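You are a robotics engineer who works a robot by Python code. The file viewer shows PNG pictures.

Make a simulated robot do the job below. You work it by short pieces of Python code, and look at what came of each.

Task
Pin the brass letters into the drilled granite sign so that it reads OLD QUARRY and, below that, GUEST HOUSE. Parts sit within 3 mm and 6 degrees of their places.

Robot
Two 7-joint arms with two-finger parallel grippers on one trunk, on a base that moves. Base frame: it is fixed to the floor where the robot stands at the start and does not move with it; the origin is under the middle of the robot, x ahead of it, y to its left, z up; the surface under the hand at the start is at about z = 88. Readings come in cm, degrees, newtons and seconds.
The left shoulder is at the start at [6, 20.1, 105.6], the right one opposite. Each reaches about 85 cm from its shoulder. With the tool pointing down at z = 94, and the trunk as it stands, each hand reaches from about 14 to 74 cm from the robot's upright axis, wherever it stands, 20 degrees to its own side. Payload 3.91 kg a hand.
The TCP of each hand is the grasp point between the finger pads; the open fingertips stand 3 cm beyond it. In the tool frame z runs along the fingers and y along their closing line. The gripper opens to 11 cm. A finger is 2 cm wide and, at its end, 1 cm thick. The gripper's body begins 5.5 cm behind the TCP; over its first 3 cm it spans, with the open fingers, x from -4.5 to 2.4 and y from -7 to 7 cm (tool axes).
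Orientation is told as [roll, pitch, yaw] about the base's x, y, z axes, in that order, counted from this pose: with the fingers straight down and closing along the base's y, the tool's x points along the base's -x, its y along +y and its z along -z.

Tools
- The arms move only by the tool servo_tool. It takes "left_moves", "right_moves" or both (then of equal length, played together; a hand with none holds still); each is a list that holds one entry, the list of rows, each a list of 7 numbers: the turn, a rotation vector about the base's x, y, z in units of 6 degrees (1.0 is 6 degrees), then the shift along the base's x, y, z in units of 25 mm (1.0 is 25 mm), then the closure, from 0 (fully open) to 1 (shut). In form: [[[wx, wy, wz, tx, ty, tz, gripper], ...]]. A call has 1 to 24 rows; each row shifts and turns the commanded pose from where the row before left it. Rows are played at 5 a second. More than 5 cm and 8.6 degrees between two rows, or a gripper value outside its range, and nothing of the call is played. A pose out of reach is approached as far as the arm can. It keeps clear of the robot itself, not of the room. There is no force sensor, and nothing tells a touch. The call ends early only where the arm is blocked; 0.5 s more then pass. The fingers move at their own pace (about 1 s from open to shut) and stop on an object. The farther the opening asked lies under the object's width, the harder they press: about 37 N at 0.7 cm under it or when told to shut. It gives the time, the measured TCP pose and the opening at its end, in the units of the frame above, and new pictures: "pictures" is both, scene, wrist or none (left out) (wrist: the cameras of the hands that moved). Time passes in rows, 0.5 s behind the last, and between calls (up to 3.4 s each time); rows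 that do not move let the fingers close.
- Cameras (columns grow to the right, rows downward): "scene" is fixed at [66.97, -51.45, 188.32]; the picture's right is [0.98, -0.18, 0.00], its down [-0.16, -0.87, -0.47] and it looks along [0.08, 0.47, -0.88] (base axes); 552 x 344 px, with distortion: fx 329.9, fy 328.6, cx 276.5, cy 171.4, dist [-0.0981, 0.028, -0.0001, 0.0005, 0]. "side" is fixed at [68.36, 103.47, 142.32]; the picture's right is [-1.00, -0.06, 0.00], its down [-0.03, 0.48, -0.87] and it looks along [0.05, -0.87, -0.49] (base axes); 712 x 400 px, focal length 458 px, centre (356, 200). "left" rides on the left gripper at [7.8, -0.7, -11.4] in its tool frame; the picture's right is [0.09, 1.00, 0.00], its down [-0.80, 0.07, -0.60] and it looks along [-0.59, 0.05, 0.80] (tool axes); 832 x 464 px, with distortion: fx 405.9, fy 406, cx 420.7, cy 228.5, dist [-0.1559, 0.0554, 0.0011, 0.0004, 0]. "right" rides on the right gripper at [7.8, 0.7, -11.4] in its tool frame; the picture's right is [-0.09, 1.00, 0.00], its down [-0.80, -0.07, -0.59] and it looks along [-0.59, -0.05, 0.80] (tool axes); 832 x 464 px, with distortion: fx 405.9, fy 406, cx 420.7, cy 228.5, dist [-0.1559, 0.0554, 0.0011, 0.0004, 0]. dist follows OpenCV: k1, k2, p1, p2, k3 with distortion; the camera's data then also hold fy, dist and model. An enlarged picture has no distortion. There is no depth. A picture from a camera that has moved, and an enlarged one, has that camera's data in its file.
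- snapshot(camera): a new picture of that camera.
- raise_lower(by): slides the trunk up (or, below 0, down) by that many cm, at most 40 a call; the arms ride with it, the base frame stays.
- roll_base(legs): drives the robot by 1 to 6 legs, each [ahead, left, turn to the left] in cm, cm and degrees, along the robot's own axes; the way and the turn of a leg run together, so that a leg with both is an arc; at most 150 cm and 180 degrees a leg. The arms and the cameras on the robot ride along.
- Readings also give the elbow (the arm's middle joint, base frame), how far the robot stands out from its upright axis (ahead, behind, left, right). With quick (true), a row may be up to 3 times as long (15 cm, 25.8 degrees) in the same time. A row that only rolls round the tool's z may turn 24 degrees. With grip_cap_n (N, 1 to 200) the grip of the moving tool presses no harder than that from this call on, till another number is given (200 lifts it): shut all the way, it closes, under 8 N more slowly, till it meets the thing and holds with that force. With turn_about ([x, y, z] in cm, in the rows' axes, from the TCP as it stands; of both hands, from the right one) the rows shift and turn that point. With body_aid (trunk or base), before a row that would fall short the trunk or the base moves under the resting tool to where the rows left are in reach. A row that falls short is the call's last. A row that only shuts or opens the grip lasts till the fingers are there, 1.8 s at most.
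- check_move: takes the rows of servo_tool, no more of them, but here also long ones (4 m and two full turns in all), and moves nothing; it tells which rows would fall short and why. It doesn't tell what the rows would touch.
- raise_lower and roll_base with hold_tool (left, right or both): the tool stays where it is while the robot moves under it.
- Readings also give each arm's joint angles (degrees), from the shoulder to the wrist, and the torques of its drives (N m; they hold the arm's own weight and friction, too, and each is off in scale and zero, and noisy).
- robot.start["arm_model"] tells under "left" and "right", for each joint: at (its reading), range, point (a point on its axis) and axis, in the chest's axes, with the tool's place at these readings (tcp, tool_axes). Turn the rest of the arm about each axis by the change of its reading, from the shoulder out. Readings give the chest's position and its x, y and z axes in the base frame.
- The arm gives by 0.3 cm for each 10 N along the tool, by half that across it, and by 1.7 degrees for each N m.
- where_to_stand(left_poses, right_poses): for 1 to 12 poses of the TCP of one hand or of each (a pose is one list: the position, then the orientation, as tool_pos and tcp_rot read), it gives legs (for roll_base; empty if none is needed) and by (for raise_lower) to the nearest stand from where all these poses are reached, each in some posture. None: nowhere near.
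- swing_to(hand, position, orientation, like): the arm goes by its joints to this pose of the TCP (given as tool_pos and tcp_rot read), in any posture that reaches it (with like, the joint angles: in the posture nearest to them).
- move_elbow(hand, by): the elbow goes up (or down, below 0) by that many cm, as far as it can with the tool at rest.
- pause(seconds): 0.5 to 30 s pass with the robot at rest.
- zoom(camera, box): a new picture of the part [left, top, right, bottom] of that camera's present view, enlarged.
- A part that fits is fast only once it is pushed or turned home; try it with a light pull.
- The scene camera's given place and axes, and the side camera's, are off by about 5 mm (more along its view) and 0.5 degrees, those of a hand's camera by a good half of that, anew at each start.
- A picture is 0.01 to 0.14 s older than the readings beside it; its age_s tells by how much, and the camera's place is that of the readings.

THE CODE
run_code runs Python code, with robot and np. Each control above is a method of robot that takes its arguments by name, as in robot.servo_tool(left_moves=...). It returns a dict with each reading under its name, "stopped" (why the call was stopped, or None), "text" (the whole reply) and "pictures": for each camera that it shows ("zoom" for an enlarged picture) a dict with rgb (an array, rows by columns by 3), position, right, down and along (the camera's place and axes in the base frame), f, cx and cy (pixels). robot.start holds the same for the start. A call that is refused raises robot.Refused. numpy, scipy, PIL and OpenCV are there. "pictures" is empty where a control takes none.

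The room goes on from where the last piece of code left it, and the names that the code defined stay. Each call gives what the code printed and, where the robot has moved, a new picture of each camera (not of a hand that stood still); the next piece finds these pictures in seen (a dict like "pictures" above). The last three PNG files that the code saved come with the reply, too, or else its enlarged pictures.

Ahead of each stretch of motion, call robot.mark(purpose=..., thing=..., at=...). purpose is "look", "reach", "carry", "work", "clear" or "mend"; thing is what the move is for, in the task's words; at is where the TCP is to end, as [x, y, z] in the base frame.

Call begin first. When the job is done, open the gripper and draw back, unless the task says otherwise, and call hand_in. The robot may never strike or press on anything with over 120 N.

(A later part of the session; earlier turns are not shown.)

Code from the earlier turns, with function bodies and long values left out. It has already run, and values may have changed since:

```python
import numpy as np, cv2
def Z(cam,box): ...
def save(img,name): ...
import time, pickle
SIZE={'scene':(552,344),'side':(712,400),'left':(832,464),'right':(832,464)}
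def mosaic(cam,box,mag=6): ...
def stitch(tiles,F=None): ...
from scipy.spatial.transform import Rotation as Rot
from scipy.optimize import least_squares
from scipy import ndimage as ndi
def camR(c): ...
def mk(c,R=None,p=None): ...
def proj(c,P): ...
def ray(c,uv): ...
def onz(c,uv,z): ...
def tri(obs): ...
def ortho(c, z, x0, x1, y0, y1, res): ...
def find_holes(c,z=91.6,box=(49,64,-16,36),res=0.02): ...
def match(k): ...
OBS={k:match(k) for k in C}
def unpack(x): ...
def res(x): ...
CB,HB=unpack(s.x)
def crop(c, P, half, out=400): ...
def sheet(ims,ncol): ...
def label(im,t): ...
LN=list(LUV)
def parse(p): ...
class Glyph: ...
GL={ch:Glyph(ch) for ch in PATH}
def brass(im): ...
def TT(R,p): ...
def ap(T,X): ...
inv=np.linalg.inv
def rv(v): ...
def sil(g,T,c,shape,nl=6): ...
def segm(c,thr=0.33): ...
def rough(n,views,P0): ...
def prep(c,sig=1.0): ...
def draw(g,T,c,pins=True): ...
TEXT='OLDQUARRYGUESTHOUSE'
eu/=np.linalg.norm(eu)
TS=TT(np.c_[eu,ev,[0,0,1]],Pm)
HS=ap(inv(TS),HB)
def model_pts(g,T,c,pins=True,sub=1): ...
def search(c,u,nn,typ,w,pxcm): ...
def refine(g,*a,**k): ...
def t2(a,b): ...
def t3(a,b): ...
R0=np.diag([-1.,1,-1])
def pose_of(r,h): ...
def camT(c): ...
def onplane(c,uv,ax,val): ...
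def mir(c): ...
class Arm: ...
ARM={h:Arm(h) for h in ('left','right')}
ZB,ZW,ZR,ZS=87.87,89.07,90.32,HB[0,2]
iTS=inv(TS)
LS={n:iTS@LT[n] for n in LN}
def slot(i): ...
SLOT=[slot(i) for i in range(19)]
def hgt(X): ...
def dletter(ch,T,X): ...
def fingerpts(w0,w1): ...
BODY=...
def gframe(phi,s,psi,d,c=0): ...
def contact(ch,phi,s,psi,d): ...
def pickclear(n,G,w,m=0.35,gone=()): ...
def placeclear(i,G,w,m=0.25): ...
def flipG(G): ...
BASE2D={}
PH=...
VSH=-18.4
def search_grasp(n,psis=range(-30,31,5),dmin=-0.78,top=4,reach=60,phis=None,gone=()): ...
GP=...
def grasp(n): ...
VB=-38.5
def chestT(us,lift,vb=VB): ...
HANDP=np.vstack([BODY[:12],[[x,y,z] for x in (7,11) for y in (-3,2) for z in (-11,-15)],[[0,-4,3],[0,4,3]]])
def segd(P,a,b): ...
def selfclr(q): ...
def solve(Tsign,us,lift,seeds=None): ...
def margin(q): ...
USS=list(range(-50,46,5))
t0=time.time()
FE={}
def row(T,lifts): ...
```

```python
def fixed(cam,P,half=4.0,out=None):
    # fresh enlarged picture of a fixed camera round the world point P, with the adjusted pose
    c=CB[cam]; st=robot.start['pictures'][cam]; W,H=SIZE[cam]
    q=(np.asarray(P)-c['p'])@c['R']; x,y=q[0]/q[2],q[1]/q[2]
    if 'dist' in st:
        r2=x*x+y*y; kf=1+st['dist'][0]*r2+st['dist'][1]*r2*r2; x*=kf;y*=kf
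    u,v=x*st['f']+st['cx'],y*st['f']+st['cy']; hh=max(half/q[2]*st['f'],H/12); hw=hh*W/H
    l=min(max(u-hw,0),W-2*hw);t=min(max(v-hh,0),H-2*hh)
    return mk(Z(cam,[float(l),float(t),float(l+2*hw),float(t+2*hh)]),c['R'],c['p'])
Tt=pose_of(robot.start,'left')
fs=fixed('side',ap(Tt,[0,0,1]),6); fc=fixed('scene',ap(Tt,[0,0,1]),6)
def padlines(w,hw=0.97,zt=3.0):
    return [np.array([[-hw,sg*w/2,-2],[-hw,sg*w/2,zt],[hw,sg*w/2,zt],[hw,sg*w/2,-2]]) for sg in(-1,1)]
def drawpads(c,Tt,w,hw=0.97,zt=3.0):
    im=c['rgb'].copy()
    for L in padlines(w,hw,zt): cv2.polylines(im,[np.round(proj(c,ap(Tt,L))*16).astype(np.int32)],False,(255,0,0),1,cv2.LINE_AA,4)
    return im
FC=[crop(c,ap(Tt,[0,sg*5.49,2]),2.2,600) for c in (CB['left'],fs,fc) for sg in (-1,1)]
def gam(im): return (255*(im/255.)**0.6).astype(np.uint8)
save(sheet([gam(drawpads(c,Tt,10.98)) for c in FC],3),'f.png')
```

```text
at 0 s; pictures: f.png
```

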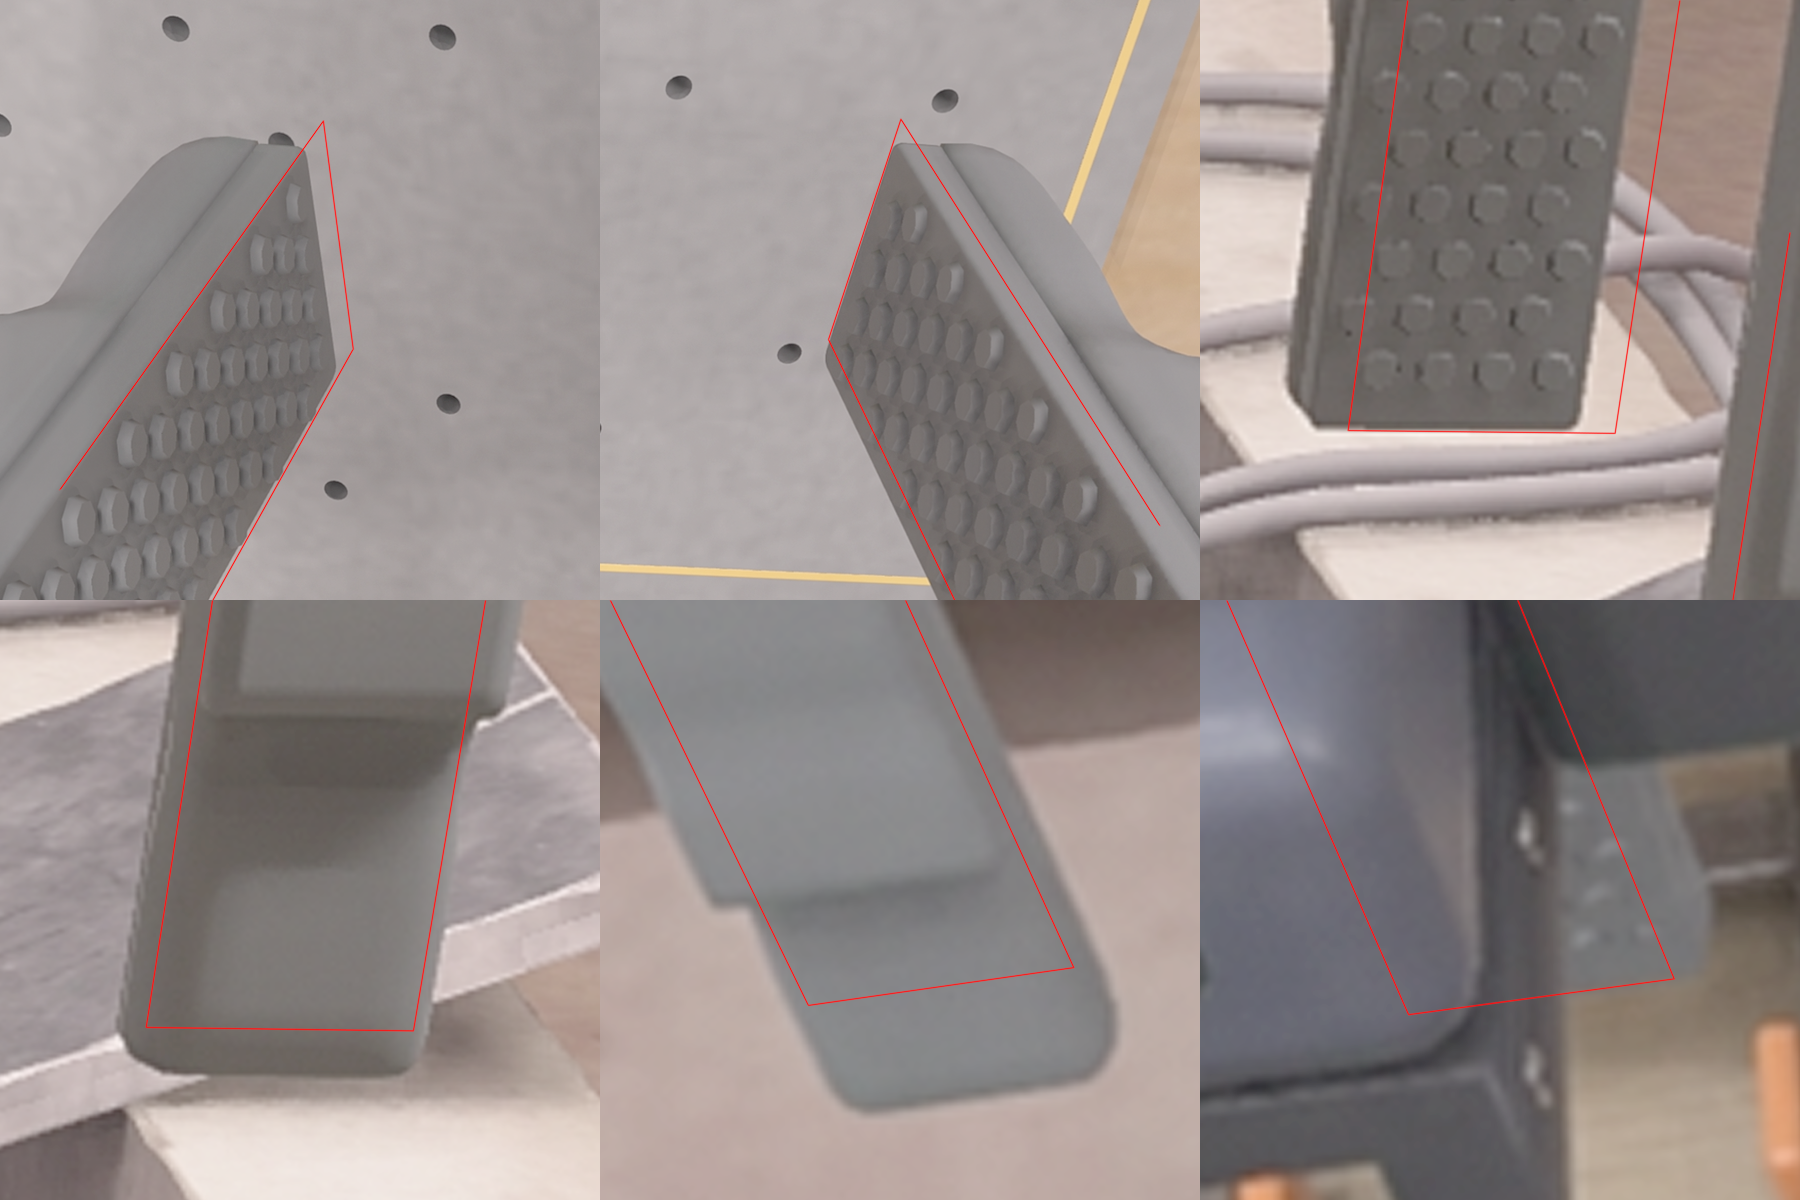

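```python
ob=[(FC[0],(305,146),(1,-1)),(FC[0],(337,371),(-1,-1)),(FC[1],(296,143),(1,1)),(FC[1],(224,358),(-1,1)),(FC[2],(112,428),(-1,-1)),(FC[2],(378,429),(1,-1))]
Tt0=pose_of(robot.start,'left')
def f(x):
    T=Tt0@TT(rv(x[3:6]),x[:3]); r=[]
    for c,uv,(a,b) in ob: r+=list((proj(c,ap(T,[a*x[6],b*(5.49+x[7]),3]))-uv)/2)
    return np.r_[r,x[3:6]/0.15,x[7]/0.05]
s=least_squares(f,[0,0,0,0,0,0,.97,0]); print(np.round(s.x,3),np.round(s.fun,1))
Tt1=Tt0@TT(rv(s.x[3:6]),s.x[:3]); HE=inv(Tt1)@camT(CB['left']); print(np.round(HE,4))
Rn=np.array([[0.0877,-0.8012,-0.592],[0.9961,0.0707,0.0519],[0,-0.5942,0.8043]])
print(np.degrees(Rot.from_matrix(HE[:3,:3]@inv(Rn)).as_rotvec()))
for n,f_,k in [('E1',0,'p'),('E1',1,'p'),('E1',0,11),('E1',1,11),('U1',0,'p'),('U1',1,'p'),('U1',0,4),('U1',1,4),('O1',0,'p')]:
    print(n,f_,k,[None if b is None else int(b) for b in FE[n,f_,k][:7]])
for n in LN:
    G,w=grasp(n); print(n,round(w,2),np.round(pickclear(n,G,w),2),np.round(pickclear(n,flipG(G),w)[2],2),'wrist',np.round(ap(LS[n]@G,[0,0,-20.5]),1))
print(robot.where_to_stand(left_poses=[[100,25,95,0,0,0]])['text'])
```

```text
[-0.22  -0.061  0.032  0.019  0.028 -0.092  0.969  0.098] [ 0.5 -0.1  0.1 -0.6 -0.4 -0.2  0.1  0.5 -0.1 -0.6 -0.1  0.2  0.1  0.2
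 -0.6  2. ]
[[ 8.61000e-02 -8.01500e-01 -5.91800e-01  7.70520e+00]
 [ 9.96300e-01  6.92000e-02  5.13000e-02 -5.94400e-01]
 [-1.00000e-04 -5.94000e-01  8.04500e-01 -1.12685e+01]
 [ 0.00000e+00  0.00000e+00  0.00000e+00  1.00000e+00]]
[-0.01280981  0.01856036  0.08966454]
E1 0 p [60, 49, 38, 29, 22, 16, 11]
E1 1 p [50, 49, 38, 30, 23, 18, 13]
E1 0 11 [57, 61, 65, 68, 71, 75, 76]
E1 1 11 [4, 3, 3, 3, 3, None, 7]
U1 0 p [17, 9, 3, 4, 12, 21, 22]
U1 1 p [60, 52, 45, 38, 31, 25, 19]
U1 0 4 [51, 58, 64, 65, 64, 62, 57]
U1 1 4 [52, 58, 64, 68, 72, 76, 79]
O1 0 p [3, 6, 11, 16, 20, 20, None]
E1 4.5 [ 0.1   9.   43.02] 43.02 wrist [-42.1   4.7  21.2]
U1 3.93 [ 0.64  9.   22.03] 26.54 wrist [-37.7  22.1  22.4]
O1 4.63 [0.96 9.   5.12] 6.85 wrist [-45.9  40.8  20.4]
T 4.5 [ 0.15  4.81 22.05] 17.43 wrist [-21.9  26.5  22. ]
Q 4.76 [0.77 9.   5.41] 0.05 wrist [-30.5  42.2  20.7]
R1 4.5 [0.1  4.64 6.16] 8.88 wrist [-18.3  39.1  20. ]
U2 3.93 [0.13 9.   0.83] 0.83 wrist [-32.   40.9  14. ]
U3 3.93 [0.56 2.47 6.85] 4.93 wrist [-8.8 40.8 20.3]
Y 0.94 [ 0.55  2.88 10.14] 10.14 wrist [-14.8  34.1  19.9]
G 4.76 [0.07 9.   1.25] 0.3 wrist [-6.2 40.1 17.7]
E2 4.5 [0.06 2.68 8.12] 4.86 wrist [-12.1  40.6  19.4]
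H 4.5 [0.12 4.72 7.46] 8.74 wrist [ 4.7 38.8 20.5]
O2 4.63 [1.09 9.   8.86] 8.86 wrist [ 8.9 39.8 20.9]
S1 4.63 [ 0.14  9.   24.16] 19.35 wrist [10.  24.6 22.4]
R2 4.5 [0.11 9.   8.9 ] 6.94 wrist [13.1 39.3 20. ]
L 4.5 [ 0.55  9.   47.72] 51.51 wrist [40.6 -5.8 21.1]
A 3.77 [ 0.25  0.74 26.46] 26.46 wrist [46.3 21.4 21.2]
S2 4.63 [ 0.08  1.94 25.19] 20.24 wrist [41.3 23.5 22.4]
D 4.5 [ 0.1   2.68 13.42] 14.1 wrist [52.4 33.7 20. ]
legs: None
by: None
at 0 s; pictures: scene, side
```

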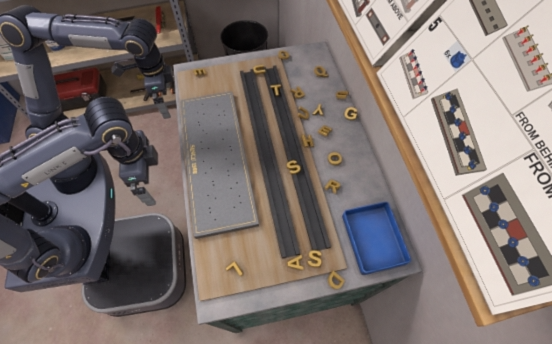

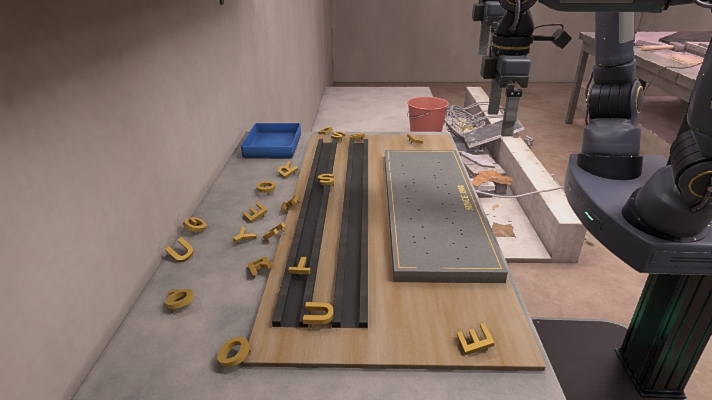

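```python
STATE=[robot.start]
def leg_to(r,u,v,head=None):
    x,y,h=r['robot x, y, heading']; P=ap(TS,[u,v,0])
    head=np.degrees(np.arctan2(eu[1],eu[0])) if head is None else head
    d=rv([0,0,-h])[:2,:2]@(P[:2]-[x,y]); th=np.radians(head-h)
    V=np.eye(2) if abs(th)<1e-4 else np.array([[np.sin(th),-(1-np.cos(th))],[1-np.cos(th),np.sin(th)]])/th
    a=np.linalg.solve(V,d); return [float(a[0]),float(a[1]),float(np.degrees(th))]
lg=leg_to(robot.start,-42.8,-43); print(lg)
G,w=grasp('U1')
robot.mark(purpose='reach',thing='brass letter U',at=np.round(ap(TS@LS['U1']@G,[0,0,0]),1).tolist())
r=robot.roll_base(legs=[lg]); STATE.append(r); print(r['text'])
print(ap(iTS,np.r_[r['robot x, y, heading'][:2],0]))
```

```text
[-29.533718669186545, 50.63461949414517, -87.99557818107365]
t: 4.0
left_tool_pos: [32.87, 6.4, 115.24]
left_tcp_rot: [-0.1, 0.2, -88.2]
left_width: 10.98
left_joint angles: [-15.6, 18.1, 1.2, 79.7, -19.5, 88.4, 18.3]
left_joint torques: [-4.38, -9.21, 2.34, -5.98, 0.0, 0.09, 0.02]
left_elbow: [41.72, 36.36, 137.03]
right_tool_pos: [3.0, 8.35, 120.89]
right_tcp_rot: [-0.1, 0.1, -88.2]
right_width: 10.99
right_joint angles: [-49.8, 21.5, -29.9, 72.7, -8.2, 95.7, 20.7]
right_joint torques: [-4.01, -4.59, 1.42, -7.11, 0.06, 0.05, -0.06]
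right_elbow: [-9.0, 36.9, 138.06]
trunk travel left (down, up): [-50.0, 9.0]
robot x, y, heading: [12.62, 51.82, -88.3]
stands out: [50.6, 28.7, 35.7, 29.8]
chest position: [12.73, 51.51, 105.66]
chest axes: [[0.0315, -0.9995, -0.0011], [0.9995, 0.0315, -0.0006], [0.0006, -0.0011, 1.0]]
cut short: leg 1
[-42.91706439 -43.04386519 -91.53542418]
at 4 s; pictures: scene, right, left, side
```

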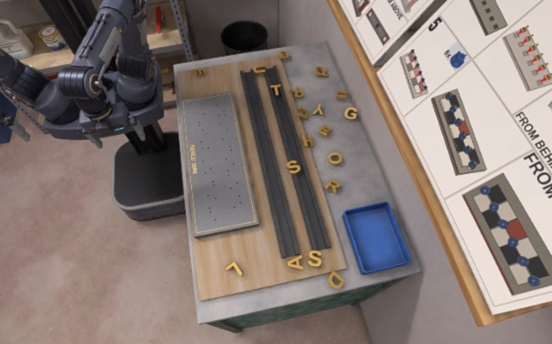

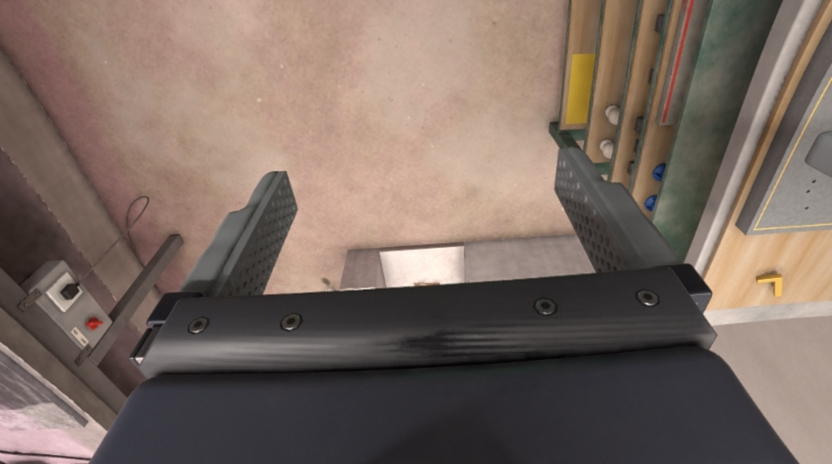

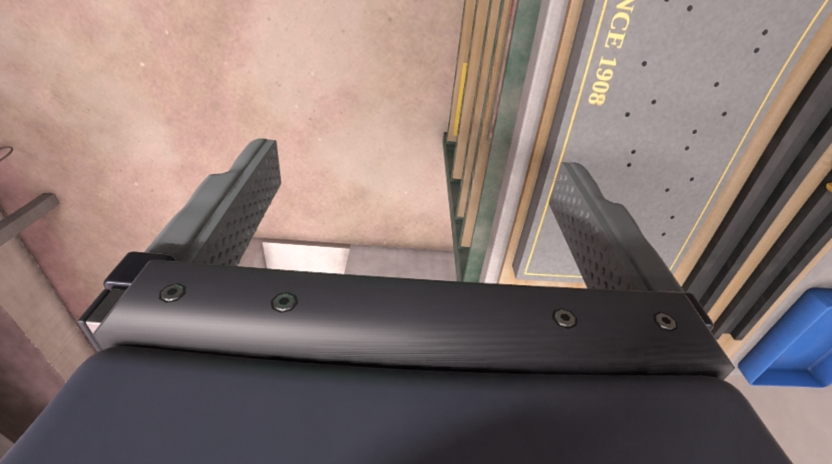

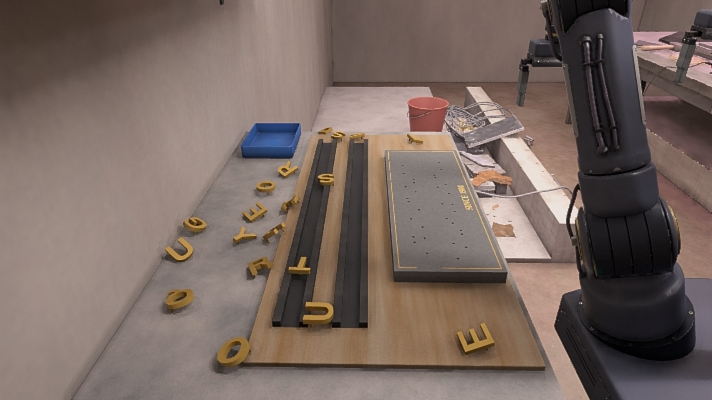

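```python
print(r['stopped'], {k:v for k,v in r.items() if 'cut' in k})
a=mk(Z('scene',[40,90,220,230]),CB['scene']['R'],CB['scene']['p'])
b=mk(Z('right',[520,0,760,200])); c=mk(Z('left',[400,60,600,290]))
d=mk(Z('side',[500,250,712,400]),CB['side']['R'],CB['side']['p'])
def grid(c,z,us,vs):
    im=c['rgb'].copy()
    for v in vs:
        P=ap(TS,np.array([[u,v,z-ZS] for u in us])); q=proj(c,P)
        cv2.polylines(im,[np.round(q).astype(np.int32)],False,(255,255,0),1,cv2.LINE_AA)
        cv2.putText(im,str(v),tuple(np.round(q[-1]).astype(int).tolist()),0,0.4,(0,255,255),1)
    return im
save(np.vstack([grid(b,0,[20,40,56],[-16,-12,-8]),grid(c,0,[20,40,56],[-16,-12,-8])]),'a.png')
save(cv2.resize(grid(a,25,[-40,-10],[-68,-43,-18]),None,fx=2,fy=2,interpolation=cv2.INTER_CUBIC),'b.png')
save(grid(d,90,[-50,-25],[-19.5,-13]),'c.png')
```

```text
None {'cut short': 'leg 1'}
at 4 s; pictures: a.png, b.png, c.png
```

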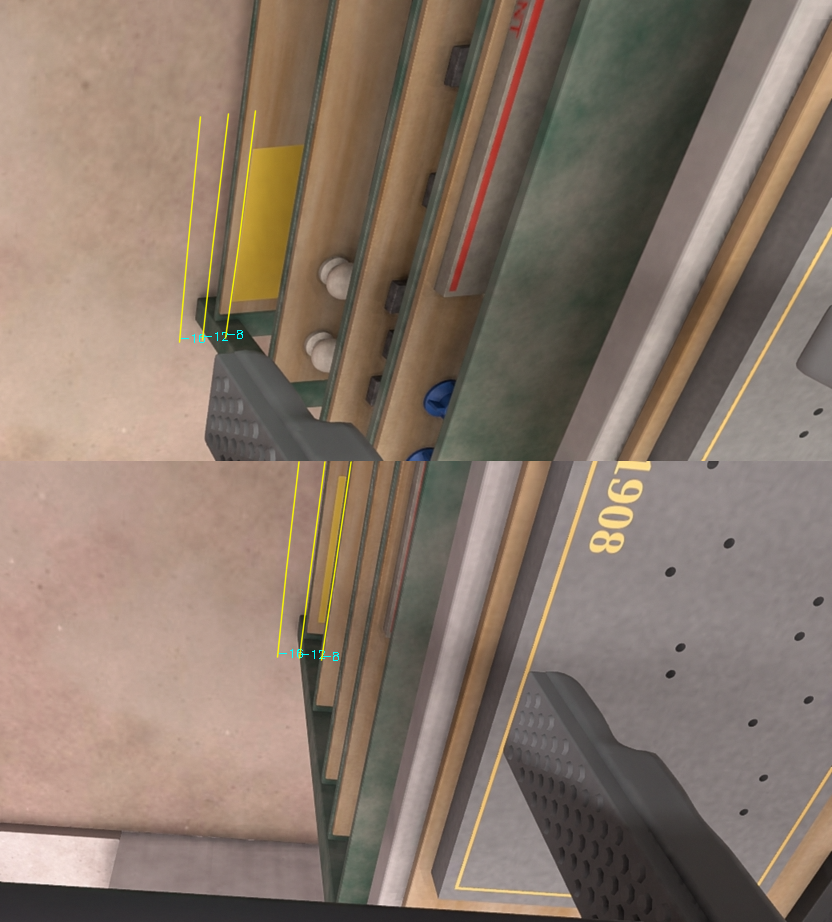

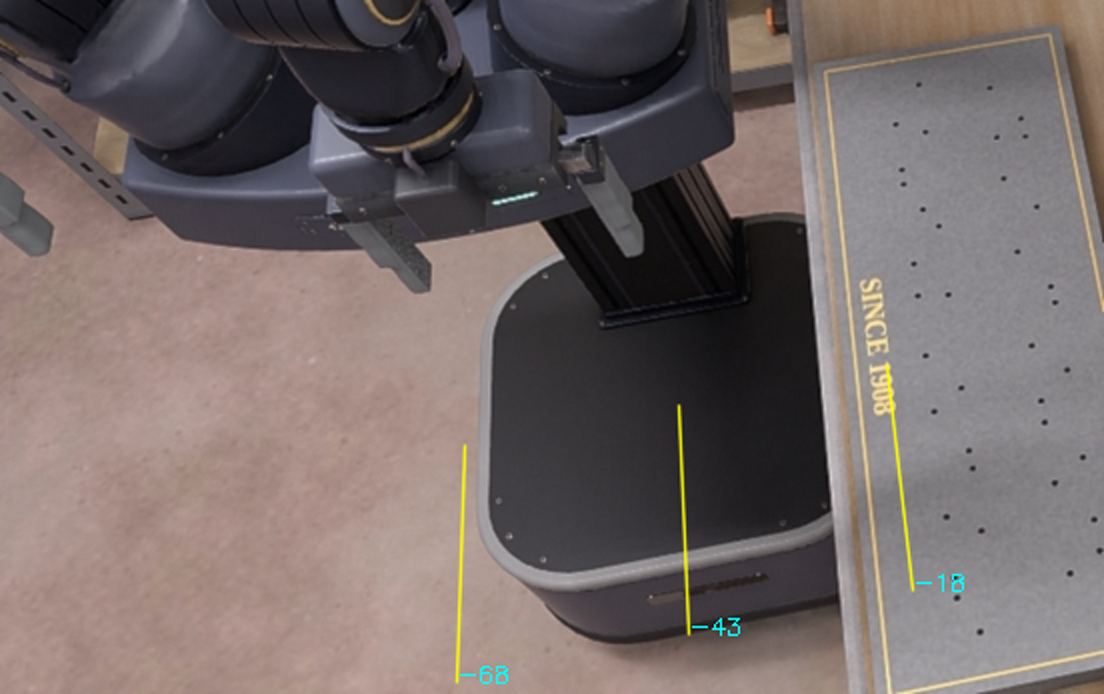

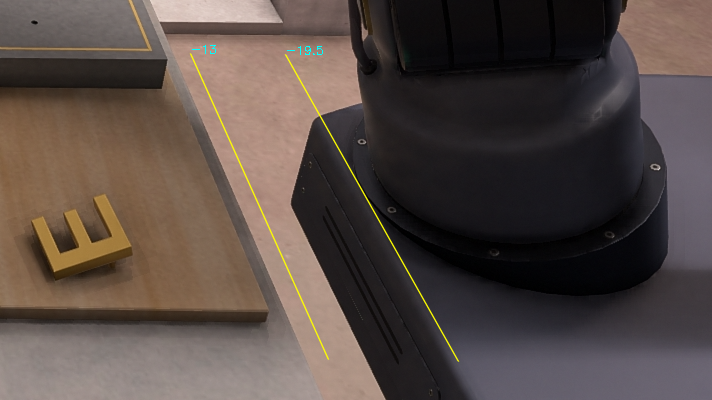

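```python
lg=leg_to(r,-42.9,-38.8); lg[2]=0.0; print(lg)
r=robot.roll_base(legs=[lg]); STATE.append(r); print(r['text'])
print(ap(iTS,np.r_[r['robot x, y, heading'][:2],0]),ap(iTS,r['chest position']))
```

```text
[0.009493666297661981, 4.24389112576269, 0.0]
t: 6.6
left_tool_pos: [33.99, 6.52, 115.36]
left_tcp_rot: [-0.1, 0.2, -88.2]
left_width: 10.98
left_joint angles: [-15.6, 18.0, 1.2, 79.7, -19.5, 88.4, 18.3]
left_joint torques: [-4.18, -9.1, 2.44, -6.13, 0.06, 0.09, 0.0]
left_elbow: [42.92, 36.52, 136.49]
right_tool_pos: [4.23, 8.25, 120.93]
right_tcp_rot: [-0.1, 0.1, -88.2]
right_width: 10.99
right_joint angles: [-49.9, 21.5, -29.9, 72.8, -8.2, 95.7, 20.8]
right_joint torques: [-4.14, -4.6, 1.43, -6.98, -0.04, 0.02, 0.0]
right_elbow: [-7.84, 37.38, 138.79]
trunk travel left (down, up): [-50.0, 9.0]
robot x, y, heading: [14.02, 51.64, -88.1]
stands out: [50.6, 28.7, 35.7, 29.8]
chest position: [13.8, 51.63, 105.65]
chest axes: [[0.0319, -0.9995, -0.0017], [0.9995, 0.0319, -0.0003], [0.0003, -0.0017, 1.0]]
stopped in leg 1: the robot was blocked (the scanner: something stands in the base's way); the commanded pose is now the measured one
[-42.69063857 -41.65062029 -91.53542418] [-42.68795521 -41.87083109  14.11457582]
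at 7 s; pictures: scene, right, left, side
```

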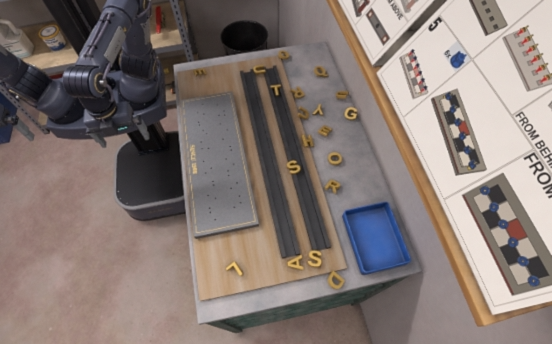

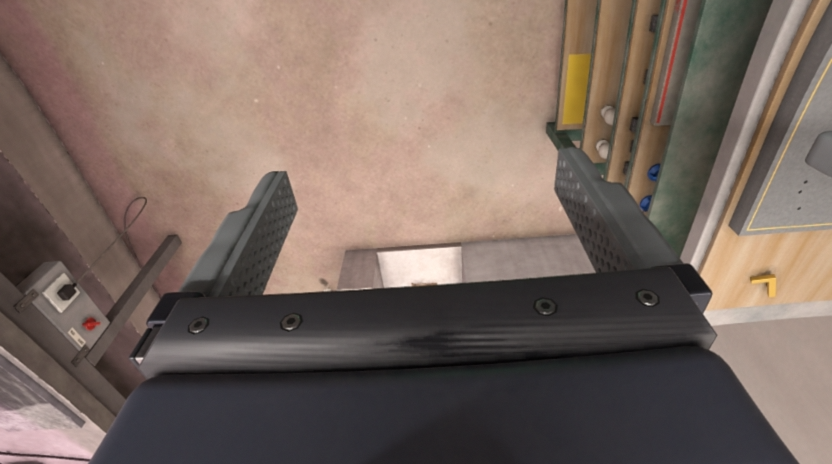

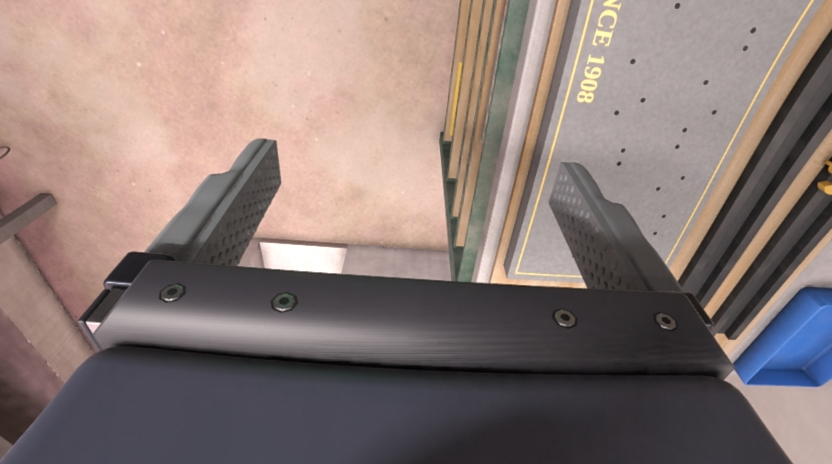

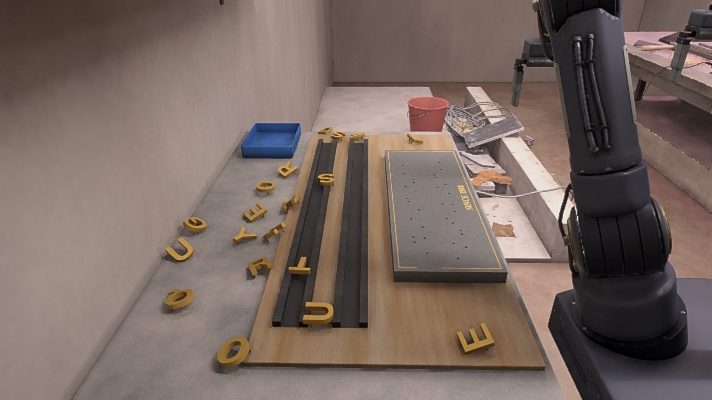

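```python
def chest_now():
    r=STATE[-1]; R=np.array(r['chest axes']).T; u,_,vt=np.linalg.svd(R); return iTS@TT(u@vt,r['chest position'])
def shoulder(): return ap(chest_now(),ARM['left'].pt[1])
print(shoulder())
def report(n,i,gp=None,gone=()):
    if gp: GP[n]=gp
    G,w=grasp(n); Sh=shoulder(); c=contact(n[0],*GP[n])
    d=ap(LS[n]@G,[0,0,-20.5])-Sh; d2=ap(SLOT[i]@G,[0,0,-20.5])-Sh
    print(n,GP[n],'w %.2f h %.2f ov %.2f edge %.2f'%(w,c['h'],c['ov'],c['edge']),'D pick %.1f (dz %.1f) place %.1f'%(np.linalg.norm(d),d[2],np.linalg.norm(d2)),'clr',np.round(pickclear(n,G,w,gone=gone),2),'wall f1 %.1f'%pickclear(n,flipG(G),w)[2],'body',[round(float(hgt(ap(LS[n]@g,BODY)).min()),1) for g in (G,flipG(G))],placeclear(i,G,w))
for gp in [(90,0,0,-.78),(90,-0.4,10,-.78),(90,0.4,-10,-.78)]: report('O1',0,gp)
for gp in [(58,0.2,-23,-0.78),(58,0.3,-27,-0.8),(56,0.4,-28,-0.8),(55,0.45,-30,-0.8)]: report('Q',3,gp)
for gp in [(0,-0.4,25,-0.77),(0,-0.4,28,-0.78)]: report('U2',10,gp)
for n,i in [('U1',4),('T',13),('E1',11),('S1',12),('R1',6),('Y',8)]: report(n,i)
```

```text
[-36.84109212 -21.76860019  14.13917033]
O1 (90, 0, 0, -0.78) w 4.63 h 0.80 ov 0.61 edge 0.03 D pick 63.5 (dz 6.3) place 32.1 clr [0.96 9.   5.12] wall f1 6.8 body [8.5, 8.5] {}
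O1 (90, -0.4, 10, -0.78) w 4.63 h 0.70 ov 0.61 edge 0.01 D pick 60.2 (dz 7.2) place 34.1 clr [0.99 9.   7.31] wall f1 10.9 body [8.9, 8.9] {}
O1 (90, 0.4, -10, -0.78) w 4.63 h 0.70 ov 0.61 edge 0.00 D pick 66.7 (dz 5.0) place 30.3 clr [1.17 9.   3.15] wall f1 3.1 body [7.9, 7.9] {}
Q (58, 0.2, -23, -0.78) w 4.76 h 0.50 ov 0.31 edge 0.01 D pick 64.6 (dz 6.6) place 40.3 clr [0.77 9.   5.41] wall f1 0.1 body [8.5, 8.5] {4: 0.23}
Q (58, 0.3, -27, -0.8) w 4.76 h 0.60 ov 0.31 edge 0.00 D pick 63.1 (dz 6.2) place 40.1 clr [0.72 9.   6.02] wall f1 1.1 body [8.3, 8.3] {4: 0.21}
Q (56, 0.4, -28, -0.8) w 4.77 h 0.60 ov 0.33 edge 0.08 D pick 62.8 (dz 6.2) place 40.4 clr [0.73 9.   5.98] wall f1 1.2 body [8.2, 8.2] {4: 0.14}
Q (55, 0.45, -30, -0.8) w 4.77 h 0.70 ov 0.42 edge 0.09 D pick 62.1 (dz 6.0) place 40.5 clr [0.73 9.   6.22] wall f1 1.6 body [8.1, 8.1] {4: 0.13}
U2 (0, -0.4, 25, -0.77) w 3.93 h 0.70 ov 1.75 edge 0.01 D pick 62.8 (dz -0.2) place 22.9 clr [0.13 9.   0.83] wall f1 0.8 body [4.1, 3.1] {9: -0.32, 11: -0.41}
U2 (0, -0.4, 28, -0.78) w 3.93 h 0.70 ov 1.64 edge 0.01 D pick 62.0 (dz -1.0) place 22.3 clr [0.13 9.   0.86] wall f1 0.9 body [3.6, 2.2] {9: -0.33, 11: -0.43}
U1 (0, -0.1, 0, -0.78) w 3.93 h 0.80 ov 1.82 edge 0.02 D pick 44.6 (dz 8.3) place 46.6 clr [ 0.64  9.   22.03] wall f1 26.5 body [8.6, 8.6] {3: -0.28, 5: -0.05}
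T (90, 0.0, 0, -0.76) w 4.50 h 0.80 ov 0.90 edge 0.01 D pick 51.2 (dz 7.9) place 39.2 clr [ 0.15  4.81 22.05] wall f1 17.4 body [7.5, 7.5] {}
E1 (90, 0.1, 10, -0.76) w 4.50 h 0.70 ov 1.89 edge 0.00 D pick 27.9 (dz 7.1) place 35.0 clr [ 0.1   9.   43.02] wall f1 43.0 body [7.4, 7.4] {}
S1 (90, 0, 0, -0.76) w 4.63 h 0.80 ov 0.77 edge 0.02 D pick 66.4 (dz 8.3) place 35.3 clr [ 0.14  9.   24.16] wall f1 19.4 body [8.7, 8.7] {}
R1 (90, -0.9, 8, -0.68) w 4.50 h 0.50 ov 0.61 edge 0.29 D pick 63.9 (dz 5.9) place 56.9 clr [0.1  4.64 6.16] wall f1 8.9 body [7.5, 7.5] {}
Y (0, 1.55, 0, -0.78) w 0.94 h 0.80 ov 1.57 edge 0.03 D pick 60.3 (dz 5.8) place 62.8 clr [ 0.55  2.88 10.14] wall f1 10.1 body [5.7, 5.7] {}
at 7 s; pictures: none, as the robot has not moved
```

```python
GP['O1']=(90,-0.3,7,-0.78); GP['Q']=(57,0.35,-28,-0.8); GP['U2']=(0,-0.4,27,-0.78); GP['U1']=(0,-0.1,0,-0.78)
OFF=np.eye(4)      # true tool (sign frame) = OFF @ reading
def reading(r=None): return OFF@iTS@pose_of(r or STATE[-1],'left')
CMD=[reading()]; GRIP=[0.0]; PLACED={}; GONE=set(); LOG=[]
def gval(w): return float(np.clip(1-w/11,0,1))
def decomp(R):
    z=-R[:,2]; ax=np.cross([0,0,1.],z); a=np.degrees(np.arctan2(np.linalg.norm(ax),z[2])); t=ax/max(np.linalg.norm(ax),1e-9)*a
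    Y=rv(t).T@R@R0; return t,np.degrees(np.arctan2(Y[1,0],Y[0,0]))
def azim(T):
    d=ap(T,[0,0,-20.5])-shoulder(); return np.degrees(np.arctan2(d[1],d[0]))
def relyaw(T): return (decomp(T[:3,:3])[1]-azim(T)+180)%360-180
def sstep(x): x=np.clip(x,0,1); return x*x*(3-2*x)
def curve(T0,T1,d0,d1,a0=0.0,a1=0.0,N=300,dyaw=None):
    s=np.linspace(0,1,N)[:,None]; p0,p1=T0[:3,3],T1[:3,3]; d0=np.array(d0,float);d1=np.array(d1,float)
    # quintic: leaves along d0, arrives along -d1
    Cp=[p0,p0+d0*.5,p0+d0,p1+d1,p1+d1*.5,p1]; B=[1,5,10,10,5,1]
    P=sum(B[i]*s**i*(1-s)**(5-i)*Cp[i] for i in range(6))
    L=np.r_[0,np.cumsum(np.linalg.norm(np.diff(P,axis=0),axis=1))]
    x=np.clip((L-a0)/max(L[-1]-a0-a1,1e-6),0,1); x=0.6*x+0.4*sstep(x)
    t0,y0=decomp(T0[:3,:3]);t1,y1=decomp(T1[:3,:3])
    dy=(relyaw(T1)+azim(T1))-(relyaw(T0)+azim(T0)) if dyaw is None else dyaw
    return [TT(rv(t0+(t1-t0)*xi)@rv([0,0,y0+dy*xi])@R0,p) for xi,p in zip(x,P)]
def timing(Ts,v=4.2,w=8.2,nmin=2,ends=(0.3,0.25)):
    P=np.array([T[:3,3] for T in Ts]); Rr=Rot.from_matrix(np.array([T[:3,:3] for T in Ts]))
    dm=np.maximum(np.linalg.norm(np.diff(P,axis=0),axis=1)/v,np.degrees((Rr[1:]*Rr[:-1].inv()).magnitude())/w)
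    m=np.r_[0,np.cumsum(dm)]+np.arange(len(Ts))*1e-9
    for n in range(nmin,200):
        k=np.arange(n); pr=np.minimum(1,np.minimum(ends[0]+0.35*k,ends[1]+0.3*(n-1-k)))
        if pr.sum()>=m[-1]: break
    tg=np.cumsum(pr)/pr.sum()*m[-1]; out=[]
    for t in tg:
        i=min(np.searchsorted(m,t),len(m)-1); i=max(i,1); f=np.clip((t-m[i-1])/(m[i]-m[i-1]),0,1)
        out.append(TT(rv(np.degrees((Rr[i]*Rr[i-1].inv()).as_rotvec())*f)@Ts[i-1][:3,:3],P[i-1]+f*(P[i]-P[i-1])))
    out[-1]=Ts[-1]; return out
def rows_of(Ts,gs,T0=None):
    T0=CMD[0] if T0 is None else T0; Rw=TS[:3,:3]@OFF[:3,:3].T; rows=[]
    gs=[gs]*len(Ts) if np.isscalar(gs) else gs
    for T,g in zip(Ts,gs):
        w=Rw@np.degrees(Rot.from_matrix(T[:3,:3]@T0[:3,:3].T).as_rotvec())/6; t=Rw@(T[:3,3]-T0[:3,3])/2.5
        rows.append([float(x) for x in (*w,*t,g)]); T0=T
    return rows
def play(Ts,gs,**kw):
    rows=rows_of(Ts,gs); nc=int(np.ceil(len(rows)/24)); per=int(np.ceil(len(rows)/nc))
    for i in range(0,len(rows),per):
        r=robot.servo_tool(left_moves=[rows[i:i+per]],**kw); STATE.append(r)
        ex={k:v for k,v in r.items() if k not in robot.start and k!='pictures'}
        if r['stopped'] or ex: 
            print('STOP',r['stopped'],ex); print(r['text']); CMD[0]=reading(); GRIP[0]=rows[min(i+per,len(rows))-1][6]; raise RuntimeError('stopped')
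    CMD[0]=Ts[-1].copy(); GRIP[0]=rows[-1][6]; return r
def diff(A,B):
    return np.round((A[:3,3]-B[:3,3])*10,2),np.round(np.degrees(Rot.from_matrix(A[:3,:3]@B[:3,:3].T).as_rotvec()),2)
def check(Ts,T0=None):
    st=int(np.ceil(len(Ts)/24)); sub=Ts[::-1][::st][::-1]
    return robot.check_move(left_moves=[rows_of(sub,GRIP[0],T0)])['text']
def simulate(Ts,q=None):
    q=np.array(STATE[-1]['left_joint angles']) if q is None else q; Cs=inv(chest_now()); o=[]
    for T in Ts:
        q,e=ARM['left'].ik(Cs@T,q,it=25,pull=0.1); o.append((margin(q),selfclr(q),e,q))
    print('sim: margin %.0f self %.1f err %.2f'%(min(a[0] for a in o),min(a[1] for a in o),max(a[2] for a in o)),'q_end',np.round(q))
    return q
def world_clear(X,skip=()):
    d=min(hgt(X).min(),(55.1-X[:,1]).min())
    for n in LN:
        if n not in GONE and n not in skip and np.linalg.norm(X-LS[n][:3,3],axis=1).min()<8: d=min(d,dletter(n[0],LS[n],X).min())
    for i,T in PLACED.items():
        if i not in skip and np.linalg.norm(X-T[:3,3],axis=1).min()<8: d=min(d,dletter(TEXT[i],T,X).min())
    return d
def path_clear(Ts,ws,held=None,skip=()):
    ws=[ws]*len(Ts) if np.isscalar(ws) else ws; o=[]
    for T,w in zip(Ts,ws):
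        X=np.vstack([fingerpts(w,w),BODY])
        if held:
            g=GL[held[0]]; X=np.vstack([X,ap(held[1],np.vstack([np.c_[g.P[::5],np.full(len(g.P[::5]),-.9)],np.c_[g.pins,[-1.9,-1.9]]]))])
        o.append(world_clear(ap(T,X),skip))
    return np.round(o,1)
def W(T): return np.round(ap(TS,T[:3,3]),1).tolist()
def back(T,d): return T@TT(np.eye(3),[0,0,-d])
def up(T,d): return TT(np.eye(3),[0,0,d])@T
def flips(n,i):
    G,w=grasp(n)
    for f,g in enumerate((G,flipG(G))): print(n,'flip',f,'relyaw now %.0f pick %.0f place %.0f'%(relyaw(CMD[0]),relyaw(LS[n]@g),relyaw(SLOT[i]@g)),'yaw pick %.0f place %.0f'%(relyaw(LS[n]@g)+azim(LS[n]@g),relyaw(SLOT[i]@g)+azim(SLOT[i]@g)))
for n,i in [('U1',4),('U2',10),('Q',3),('O1',0),('T',13),('E1',11)]: flips(n,i)
G,w=grasp('U1'); G=flipG(G); Th=back(LS['U1']@G,3.0)
Ts=timing(curve(CMD[0],Th,[0,6,0],[0,0,10],0,1.5)); print(len(Ts),path_clear(Ts,w+.7)); simulate(Ts); print(check(Ts))
```

```text
U1 flip 0 relyaw now 2 pick 179 place -125 yaw pick 270 place -90
U1 flip 1 relyaw now 2 pick -1 place 55 yaw pick 90 place 90
U2 flip 0 relyaw now 2 pick 152 place -112 yaw pick 237 place -90
U2 flip 1 relyaw now 2 pick -28 place 68 yaw pick 57 place 90
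Q flip 0 relyaw now 2 pick -3 place -86 yaw pick 82 place -33
Q flip 1 relyaw now 2 pick 177 place 94 yaw pick 262 place 147
O1 flip 0 relyaw now 2 pick 162 place -54 yaw pick 261 place -0
O1 flip 1 relyaw now 2 pick -18 place 126 yaw pick 81 place 180
T flip 0 relyaw now 2 pick 14 place -29 yaw pick 87 place -0
T flip 1 relyaw now 2 pick -166 place 151 yaw pick -93 place 180
E1 flip 0 relyaw now 2 pick -92 place -33 yaw pick 9 place 0
E1 flip 1 relyaw now 2 pick 88 place 147 yaw pick 189 place 180
19 [22.4 21.3 20.1 19.3 18.7 17.9 17.2 16.4 15.5 14.7 13.7 12.7 11.6 10.9
 10.2  7.5  5.3  3.2  2.2]
sim: margin 27 self 1.2 err 0.00 q_end [ 44.  20. -62.  92.  25.  60. -20.]
every row is in reach
at 7 s; pictures: scene, side
```

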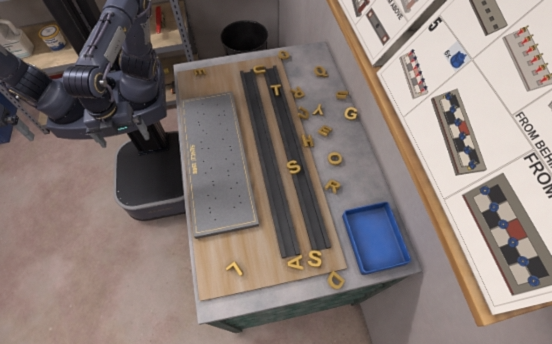

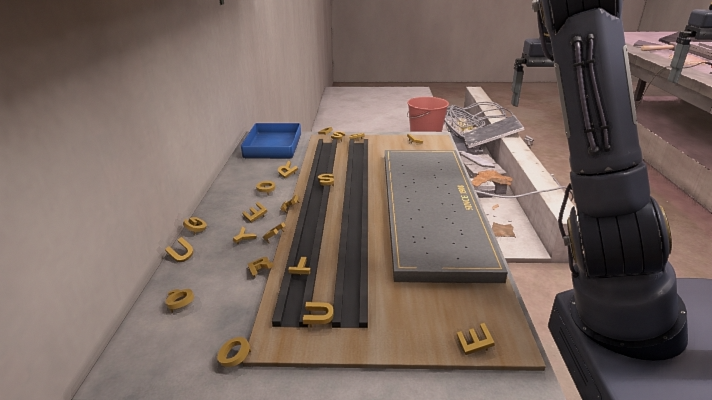

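```python
def toS(c):
    T=iTS@camT(c); d=dict(c); d['R']=T[:3,:3]; d['p']=T[:3,3]; return d
def fixedS(cam,P,half=4.0): return toS(fixed(cam,ap(TS,P),half))
def setcam(c,T):
    d=dict(c); d['R']=T[:3,:3]; d['p']=T[:3,3]; return d
def native_uv(Pc):
    x,y=Pc[...,0]/Pc[...,2],Pc[...,1]/Pc[...,2]; r2=x*x+y*y; k=1-0.1559*r2+0.0554*r2*r2
    return np.stack([x*k*405.9+420.7,y*k*406+228.5],-1)
def handzoom(Tt,P,half=3.6):
    Pc=ap(inv(Tt@HE),P); u,v=native_uv(Pc); hh=max(half/Pc[2]*406,464/12); hw=hh*832/464
    l=min(max(u-hw,0),832-2*hw);t=min(max(v-hh,0),464-2*hh)
    return setcam(Z('left',[float(l),float(t),float(l+2*hw),float(t+2*hh)]),Tt@HE)
def handwide(Tt): return setcam(stitch(mosaic('left',[0,0,832,300],mag=2.6),1100),Tt@HE)
def hand_occ(Tt,w,cam,X,pad=0.06):
    Ti=inv(Tt); A=ap(Ti,X); d=ap(Ti,cam)-A; d=np.where(np.abs(d)<1e-9,1e-9,d); occ=np.zeros(len(X),bool); h=w/2
    bx=[((-2.6,-6.0,-12),(2.6,6.0,-5.3)),((-4.7,-3,-12),(0,3,-6.3)),((-4.8,-4.8,-40),(4.8,4.8,-11.5))]
    for sg in(-1,1):
        for lo,hi in [((-1.03,h+0.02,-5.5),(1.03,h+1.0,3.0)),((-1.2,h+0.1,-5.5),(1.2,h+1.75,0.7)),((-1.5,h-0.2,-5.5),(1.5,h+1.9,-3.5))]:
            lo=list(lo);hi=list(hi)
            if sg<0: lo[1],hi[1]=-hi[1],-lo[1]
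            bx.append((lo,hi))
    for lo,hi in bx:
        t0=(np.array(lo)-pad-A)/d;t1=(np.array(hi)+pad-A)/d
        tn=np.minimum(t0,t1).max(1);tf=np.maximum(t0,t1).min(1); occ|=(tn<tf)&(tf>0)&(tn<1)
    return occ
def hole_obs(c,idx,rad=0.6,res=0.015):
    out=[]; a=np.arange(-rad,rad+1e-6,res); U,V=np.meshgrid(a,a); h,w=c['rgb'].shape[:2]
    for i in idx:
        Pc=(HS[i]-c['p'])@c['R']
        if Pc[2]<3: continue
        uv=proj(c,np.stack([U+HS[i,0],V+HS[i,1],0*U],-1)).astype(np.float32)
        if uv.min()<2 or uv[...,0].max()>w-3 or uv[...,1].max()>h-3: continue
        rgb=cv2.remap(c['rgb'],uv[...,0],uv[...,1],cv2.INTER_CUBIC).astype(np.float32); im=rgb.mean(2)
        bg=np.median(im)
        if bg<20: continue
        best=None
        for thr in (0.8,0.7,0.6):
            lab,n=ndi.label(im<thr*bg)
            for j,s in enumerate(ndi.find_objects(lab)):
                mm=ndi.binary_fill_holes(lab[s]==j+1); A=mm.sum()*res*res; hh,ww=mm.shape
                if 0.15<A<0.215 and 0.88<hh/ww<1.14 and 0.73<mm.sum()/(hh*ww)<0.84 and min(s[0].start,s[1].start)>0 and max(s[0].stop,s[1].stop)<len(a):
                    cy,cx=ndi.center_of_mass(mm); best=np.array([a[0]+(cx+s[1].start)*res,a[0]+(cy+s[0].start)*res])
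            if best is not None: break
        if best is not None: out.append((i,proj(c,HS[i]+np.r_[best,0])))
    return out
BORD=[-26.55,26.55,-9.55,8.62]
def border_obs(c,w=0.45):
    P=[];Nn=[];I=[]
    for k,b in enumerate(BORD):
        for t in (np.arange(-8.5,8,0.8) if k<2 else np.arange(-25.5,26,0.8)):
            P.append([b,t,0] if k<2 else [t,b,0]);Nn.append([1,0,0] if k<2 else [0,1,0]);I.append(k)
    P,Nn,I=map(np.array,(P,Nn,I)); k=((P-c['p'])@c['R'])[:,2]>3; P,Nn,I=P[k],Nn[k],I[k]
    o=np.arange(-w,w+1e-6,0.01); uv=proj(c,P[:,None]+Nn[:,None]*o[None,:,None]).astype(np.float32)
    pr=cv2.remap(c['rgb'],uv[...,0],uv[...,1],cv2.INTER_LINEAR).astype(np.float32); y=pr[...,0]+pr[...,1]-2*pr[...,2]
    y=ndi.gaussian_filter1d(y,1.5,axis=1); y-=np.percentile(y,20,axis=1)[:,None]; pk=y.max(1); m=y>pk[:,None]/2
    wd=m.sum(1)*0.01; ok=(pk>50)&(wd>0.14)&(wd<0.3)&~m[:,:3].any(1)&~m[:,-3:].any(1)&(pr.min((1,2))>5)&((np.diff(m.astype(int),axis=1)!=0).sum(1)==2)
    ww=np.clip(y/np.maximum(pk[:,None],1)-0.3,0,0.4); cen=(ww*o).sum(1)/np.maximum(ww.sum(1),1e-6)
    Q=P+Nn*cen[:,None]
    return I[ok],proj(c,Q[ok]),Q[ok]
def sign_pose(c,Tt,w,sp=0.25,sr=0.25,verbose=True):
    # tool pose from holes and gold border in the hand picture, with the reading as prior
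    T0=Tt.copy(); idx=[j for j in range(38) if j//2 not in PLACED]
    for it in range(3):
        cc=setcam(c,Tt@HE); ho=hole_obs(cc,idx,rad=0.75 if it==0 else 0.42); I,buv,Q=border_obs(cc,0.6 if it==0 else 0.35)
        hi=np.array([h[0] for h in ho],int); huv=np.array([h[1] for h in ho]).reshape(-1,2)
        def f(x):
            T=TT(rv(x[3:])@T0[:3,:3],T0[:3,3]+x[:3]); k=setcam(c,T@HE)
            r1=(onz(k,huv,0)-HS[hi])[:,:2].ravel()/0.008 if len(hi) else []
            B=onz(k,buv,0); r2=(np.where(I<2,B[:,0],B[:,1])-np.array(BORD)[I])/0.025 if len(I) else []
            return np.r_[r1,r2,x[:3]/sp,x[3:]/sr]
        s=least_squares(f,np.zeros(6),loss='soft_l1'); Tt=TT(rv(s.x[3:])@T0[:3,:3],T0[:3,3]+s.x[:3])
    cov=inv(s.jac.T@s.jac)
    if verbose: print('sign fit: holes',len(hi),'rms mm %.2f'%(np.sqrt(np.mean(s.fun[:2*len(hi)]**2))*0.08 if len(hi) else 0),'border',len(I),'rms %.2f'%(np.sqrt(np.mean(s.fun[2*len(hi):-6]**2))*0.25 if len(I) else 0),'vs prior',np.round(s.x[:3]*10,1),np.round(s.x[3:],2),'sd',np.round(np.sqrt(np.diag(cov))[:3]*10,2))
    return Tt,hi,huv
for k in ('scene','side','left','right'):
    I,uv,Q=border_obs(toS(CB[k]),0.5); print(k,[(int((I==j).sum()),round(float(np.median(Q[I==j,0 if j<2 else 1])),3),round(float(np.std(Q[I==j,0 if j<2 else 1])),3)) for j in range(4) if (I==j).any()])
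```

```text
scene [(3, -26.641, 0.002), (21, 26.41, 0.003), (65, -9.657, 0.003), (65, 8.563, 0.003)]
side [(21, -26.624, 0.002), (65, -9.659, 0.001), (65, 8.559, 0.002)]
left [(11, -26.64, 0.001), (21, 26.425, 0.001), (65, -9.655, 0.003), (52, 8.57, 0.002)]
right [(5, -26.644, 0.001), (21, 26.424, 0.002), (60, -9.653, 0.003), (53, 8.57, 0.006)]
at 7 s; pictures: none, as the robot has not moved
```

```python
BORD=[-26.64,26.422,-9.656,8.566]
acc={i:[] for i in range(38)}
for k in ('scene','side'):
    c=toS(CB[k]); idx,uv=OBS[k]
    for i,q in zip(idx,uv): acc[i].append(onz(c,q,0))
HS2=np.array([np.mean(acc[i],0) for i in range(38)]); print(np.abs(HS2-HS).max(1).round(3)[np.abs(HS2-HS).max(1)>0.004],np.where(np.abs(HS2-HS).max(1)>0.004))
HS[14:16]=HS2[14:16]; SLOT=[slot(i) for i in range(19)]
Tr=reading(); wv=handwide(Tr); Tm,hi,huv=sign_pose(wv,Tr,10.98,sp=0.5,sr=0.5); print(diff(Tm,Tr))
OFF=TT(np.eye(3),Tm[:3,3]-Tr[:3,3]); CMD[0]=Tm
G,w=grasp('U1'); G=flipG(G); Th=back(LS['U1']@G,3.0)
Ts=timing(curve(CMD[0],Th,[0,16,-3],[2,0,10],0,1.5)); print(len(Ts),path_clear(Ts,w+.7).min()); simulate(Ts); t=check(Ts); print(t)
assert 'every row' in t
robot.mark(purpose='reach',thing='brass letter U',at=W(LS['U1']@G))
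gs=[gval(11+(w+0.8-11)*min(1,(i+1)/10)) for i in range(len(Ts))]
r=play(Ts,gs); print(r['text']); print(diff(reading(),CMD[0]))
```

```text
[0.004 0.004 0.014 0.006 0.005 0.006] (array([ 6, 12, 14, 16, 32, 36]),)
sign fit: holes 16 rms mm 0.02 border 82 rms 0.04 vs prior [ 0.5  2.6 -2. ] [ 0.08 -0.01  0.11] sd [0.19 0.11 0.22]
(array([ 0.49,  2.63, -2.03]), array([ 0.08, -0.01,  0.11]))
19 2.2
sim: margin 27 self 1.3 err 0.00 q_end [ 48.  18. -55.  92.  21.  59. -17.]
every row is in reach
STOP None {"left joints allow a turn about the tool's z of": [160.0, -220.0]}
t: 11.3
left_tool_pos: [77.51, 48.93, 96.47]
left_tcp_rot: [0.3, -0.3, 1.5]
left_width: 4.7
left_joint angles: [48.2, 16.6, -54.4, 92.9, 19.5, 58.0, -17.0]
left_joint torques: [-1.46, -11.09, -1.72, -5.07, -0.05, 0.13, 0.03]
left_elbow: [52.22, 40.53, 133.57]
right_tool_pos: [4.36, 8.32, 120.95]
right_tcp_rot: [-0.2, 0.1, -88.2]
right_width: 10.99
right_joint angles: [-49.8, 21.6, -29.9, 72.7, -8.1, 95.7, 20.7]
right_joint torques: [-4.4, -4.52, 1.42, -7.22, 0.0, 0.01, -0.04]
right_elbow: [-7.73, 36.96, 138.12]
left joints allow a turn about the tool's z of: [160.0, -220.0]
trunk travel left (down, up): [-50.0, 9.0]
robot x, y, heading: [14.02, 51.64, -88.1]
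stands out: [48.0, 28.7, 68.6, 29.8]
chest position: [13.96, 51.55, 105.6]
chest axes: [[0.0319, -0.9995, -0.0009], [0.9995, 0.0319, -0.0011], [0.0011, -0.0009, 1.0]]
Traceback (most recent call last):
  File "code33", line 16, in <module>
    r=play(Ts,gs); print(r['text']); print(diff(reading(),CMD[0]))
  File "code31", line 49, in play
    print('STOP',r['stopped'],ex); print(r['text']); CMD[0]=reading(); GRIP[0]=rows[min(i+per,len(rows))-1][6]; raise RuntimeError('stopped')
                                                                                                                ^^^^^^^^^^^^^^^^^^^^^^^^^^^^^
RuntimeError: stopped
at 11 s; pictures: scene, left, side, 150_zoom.png, 151_zoom.png, 152_zoom.png
```

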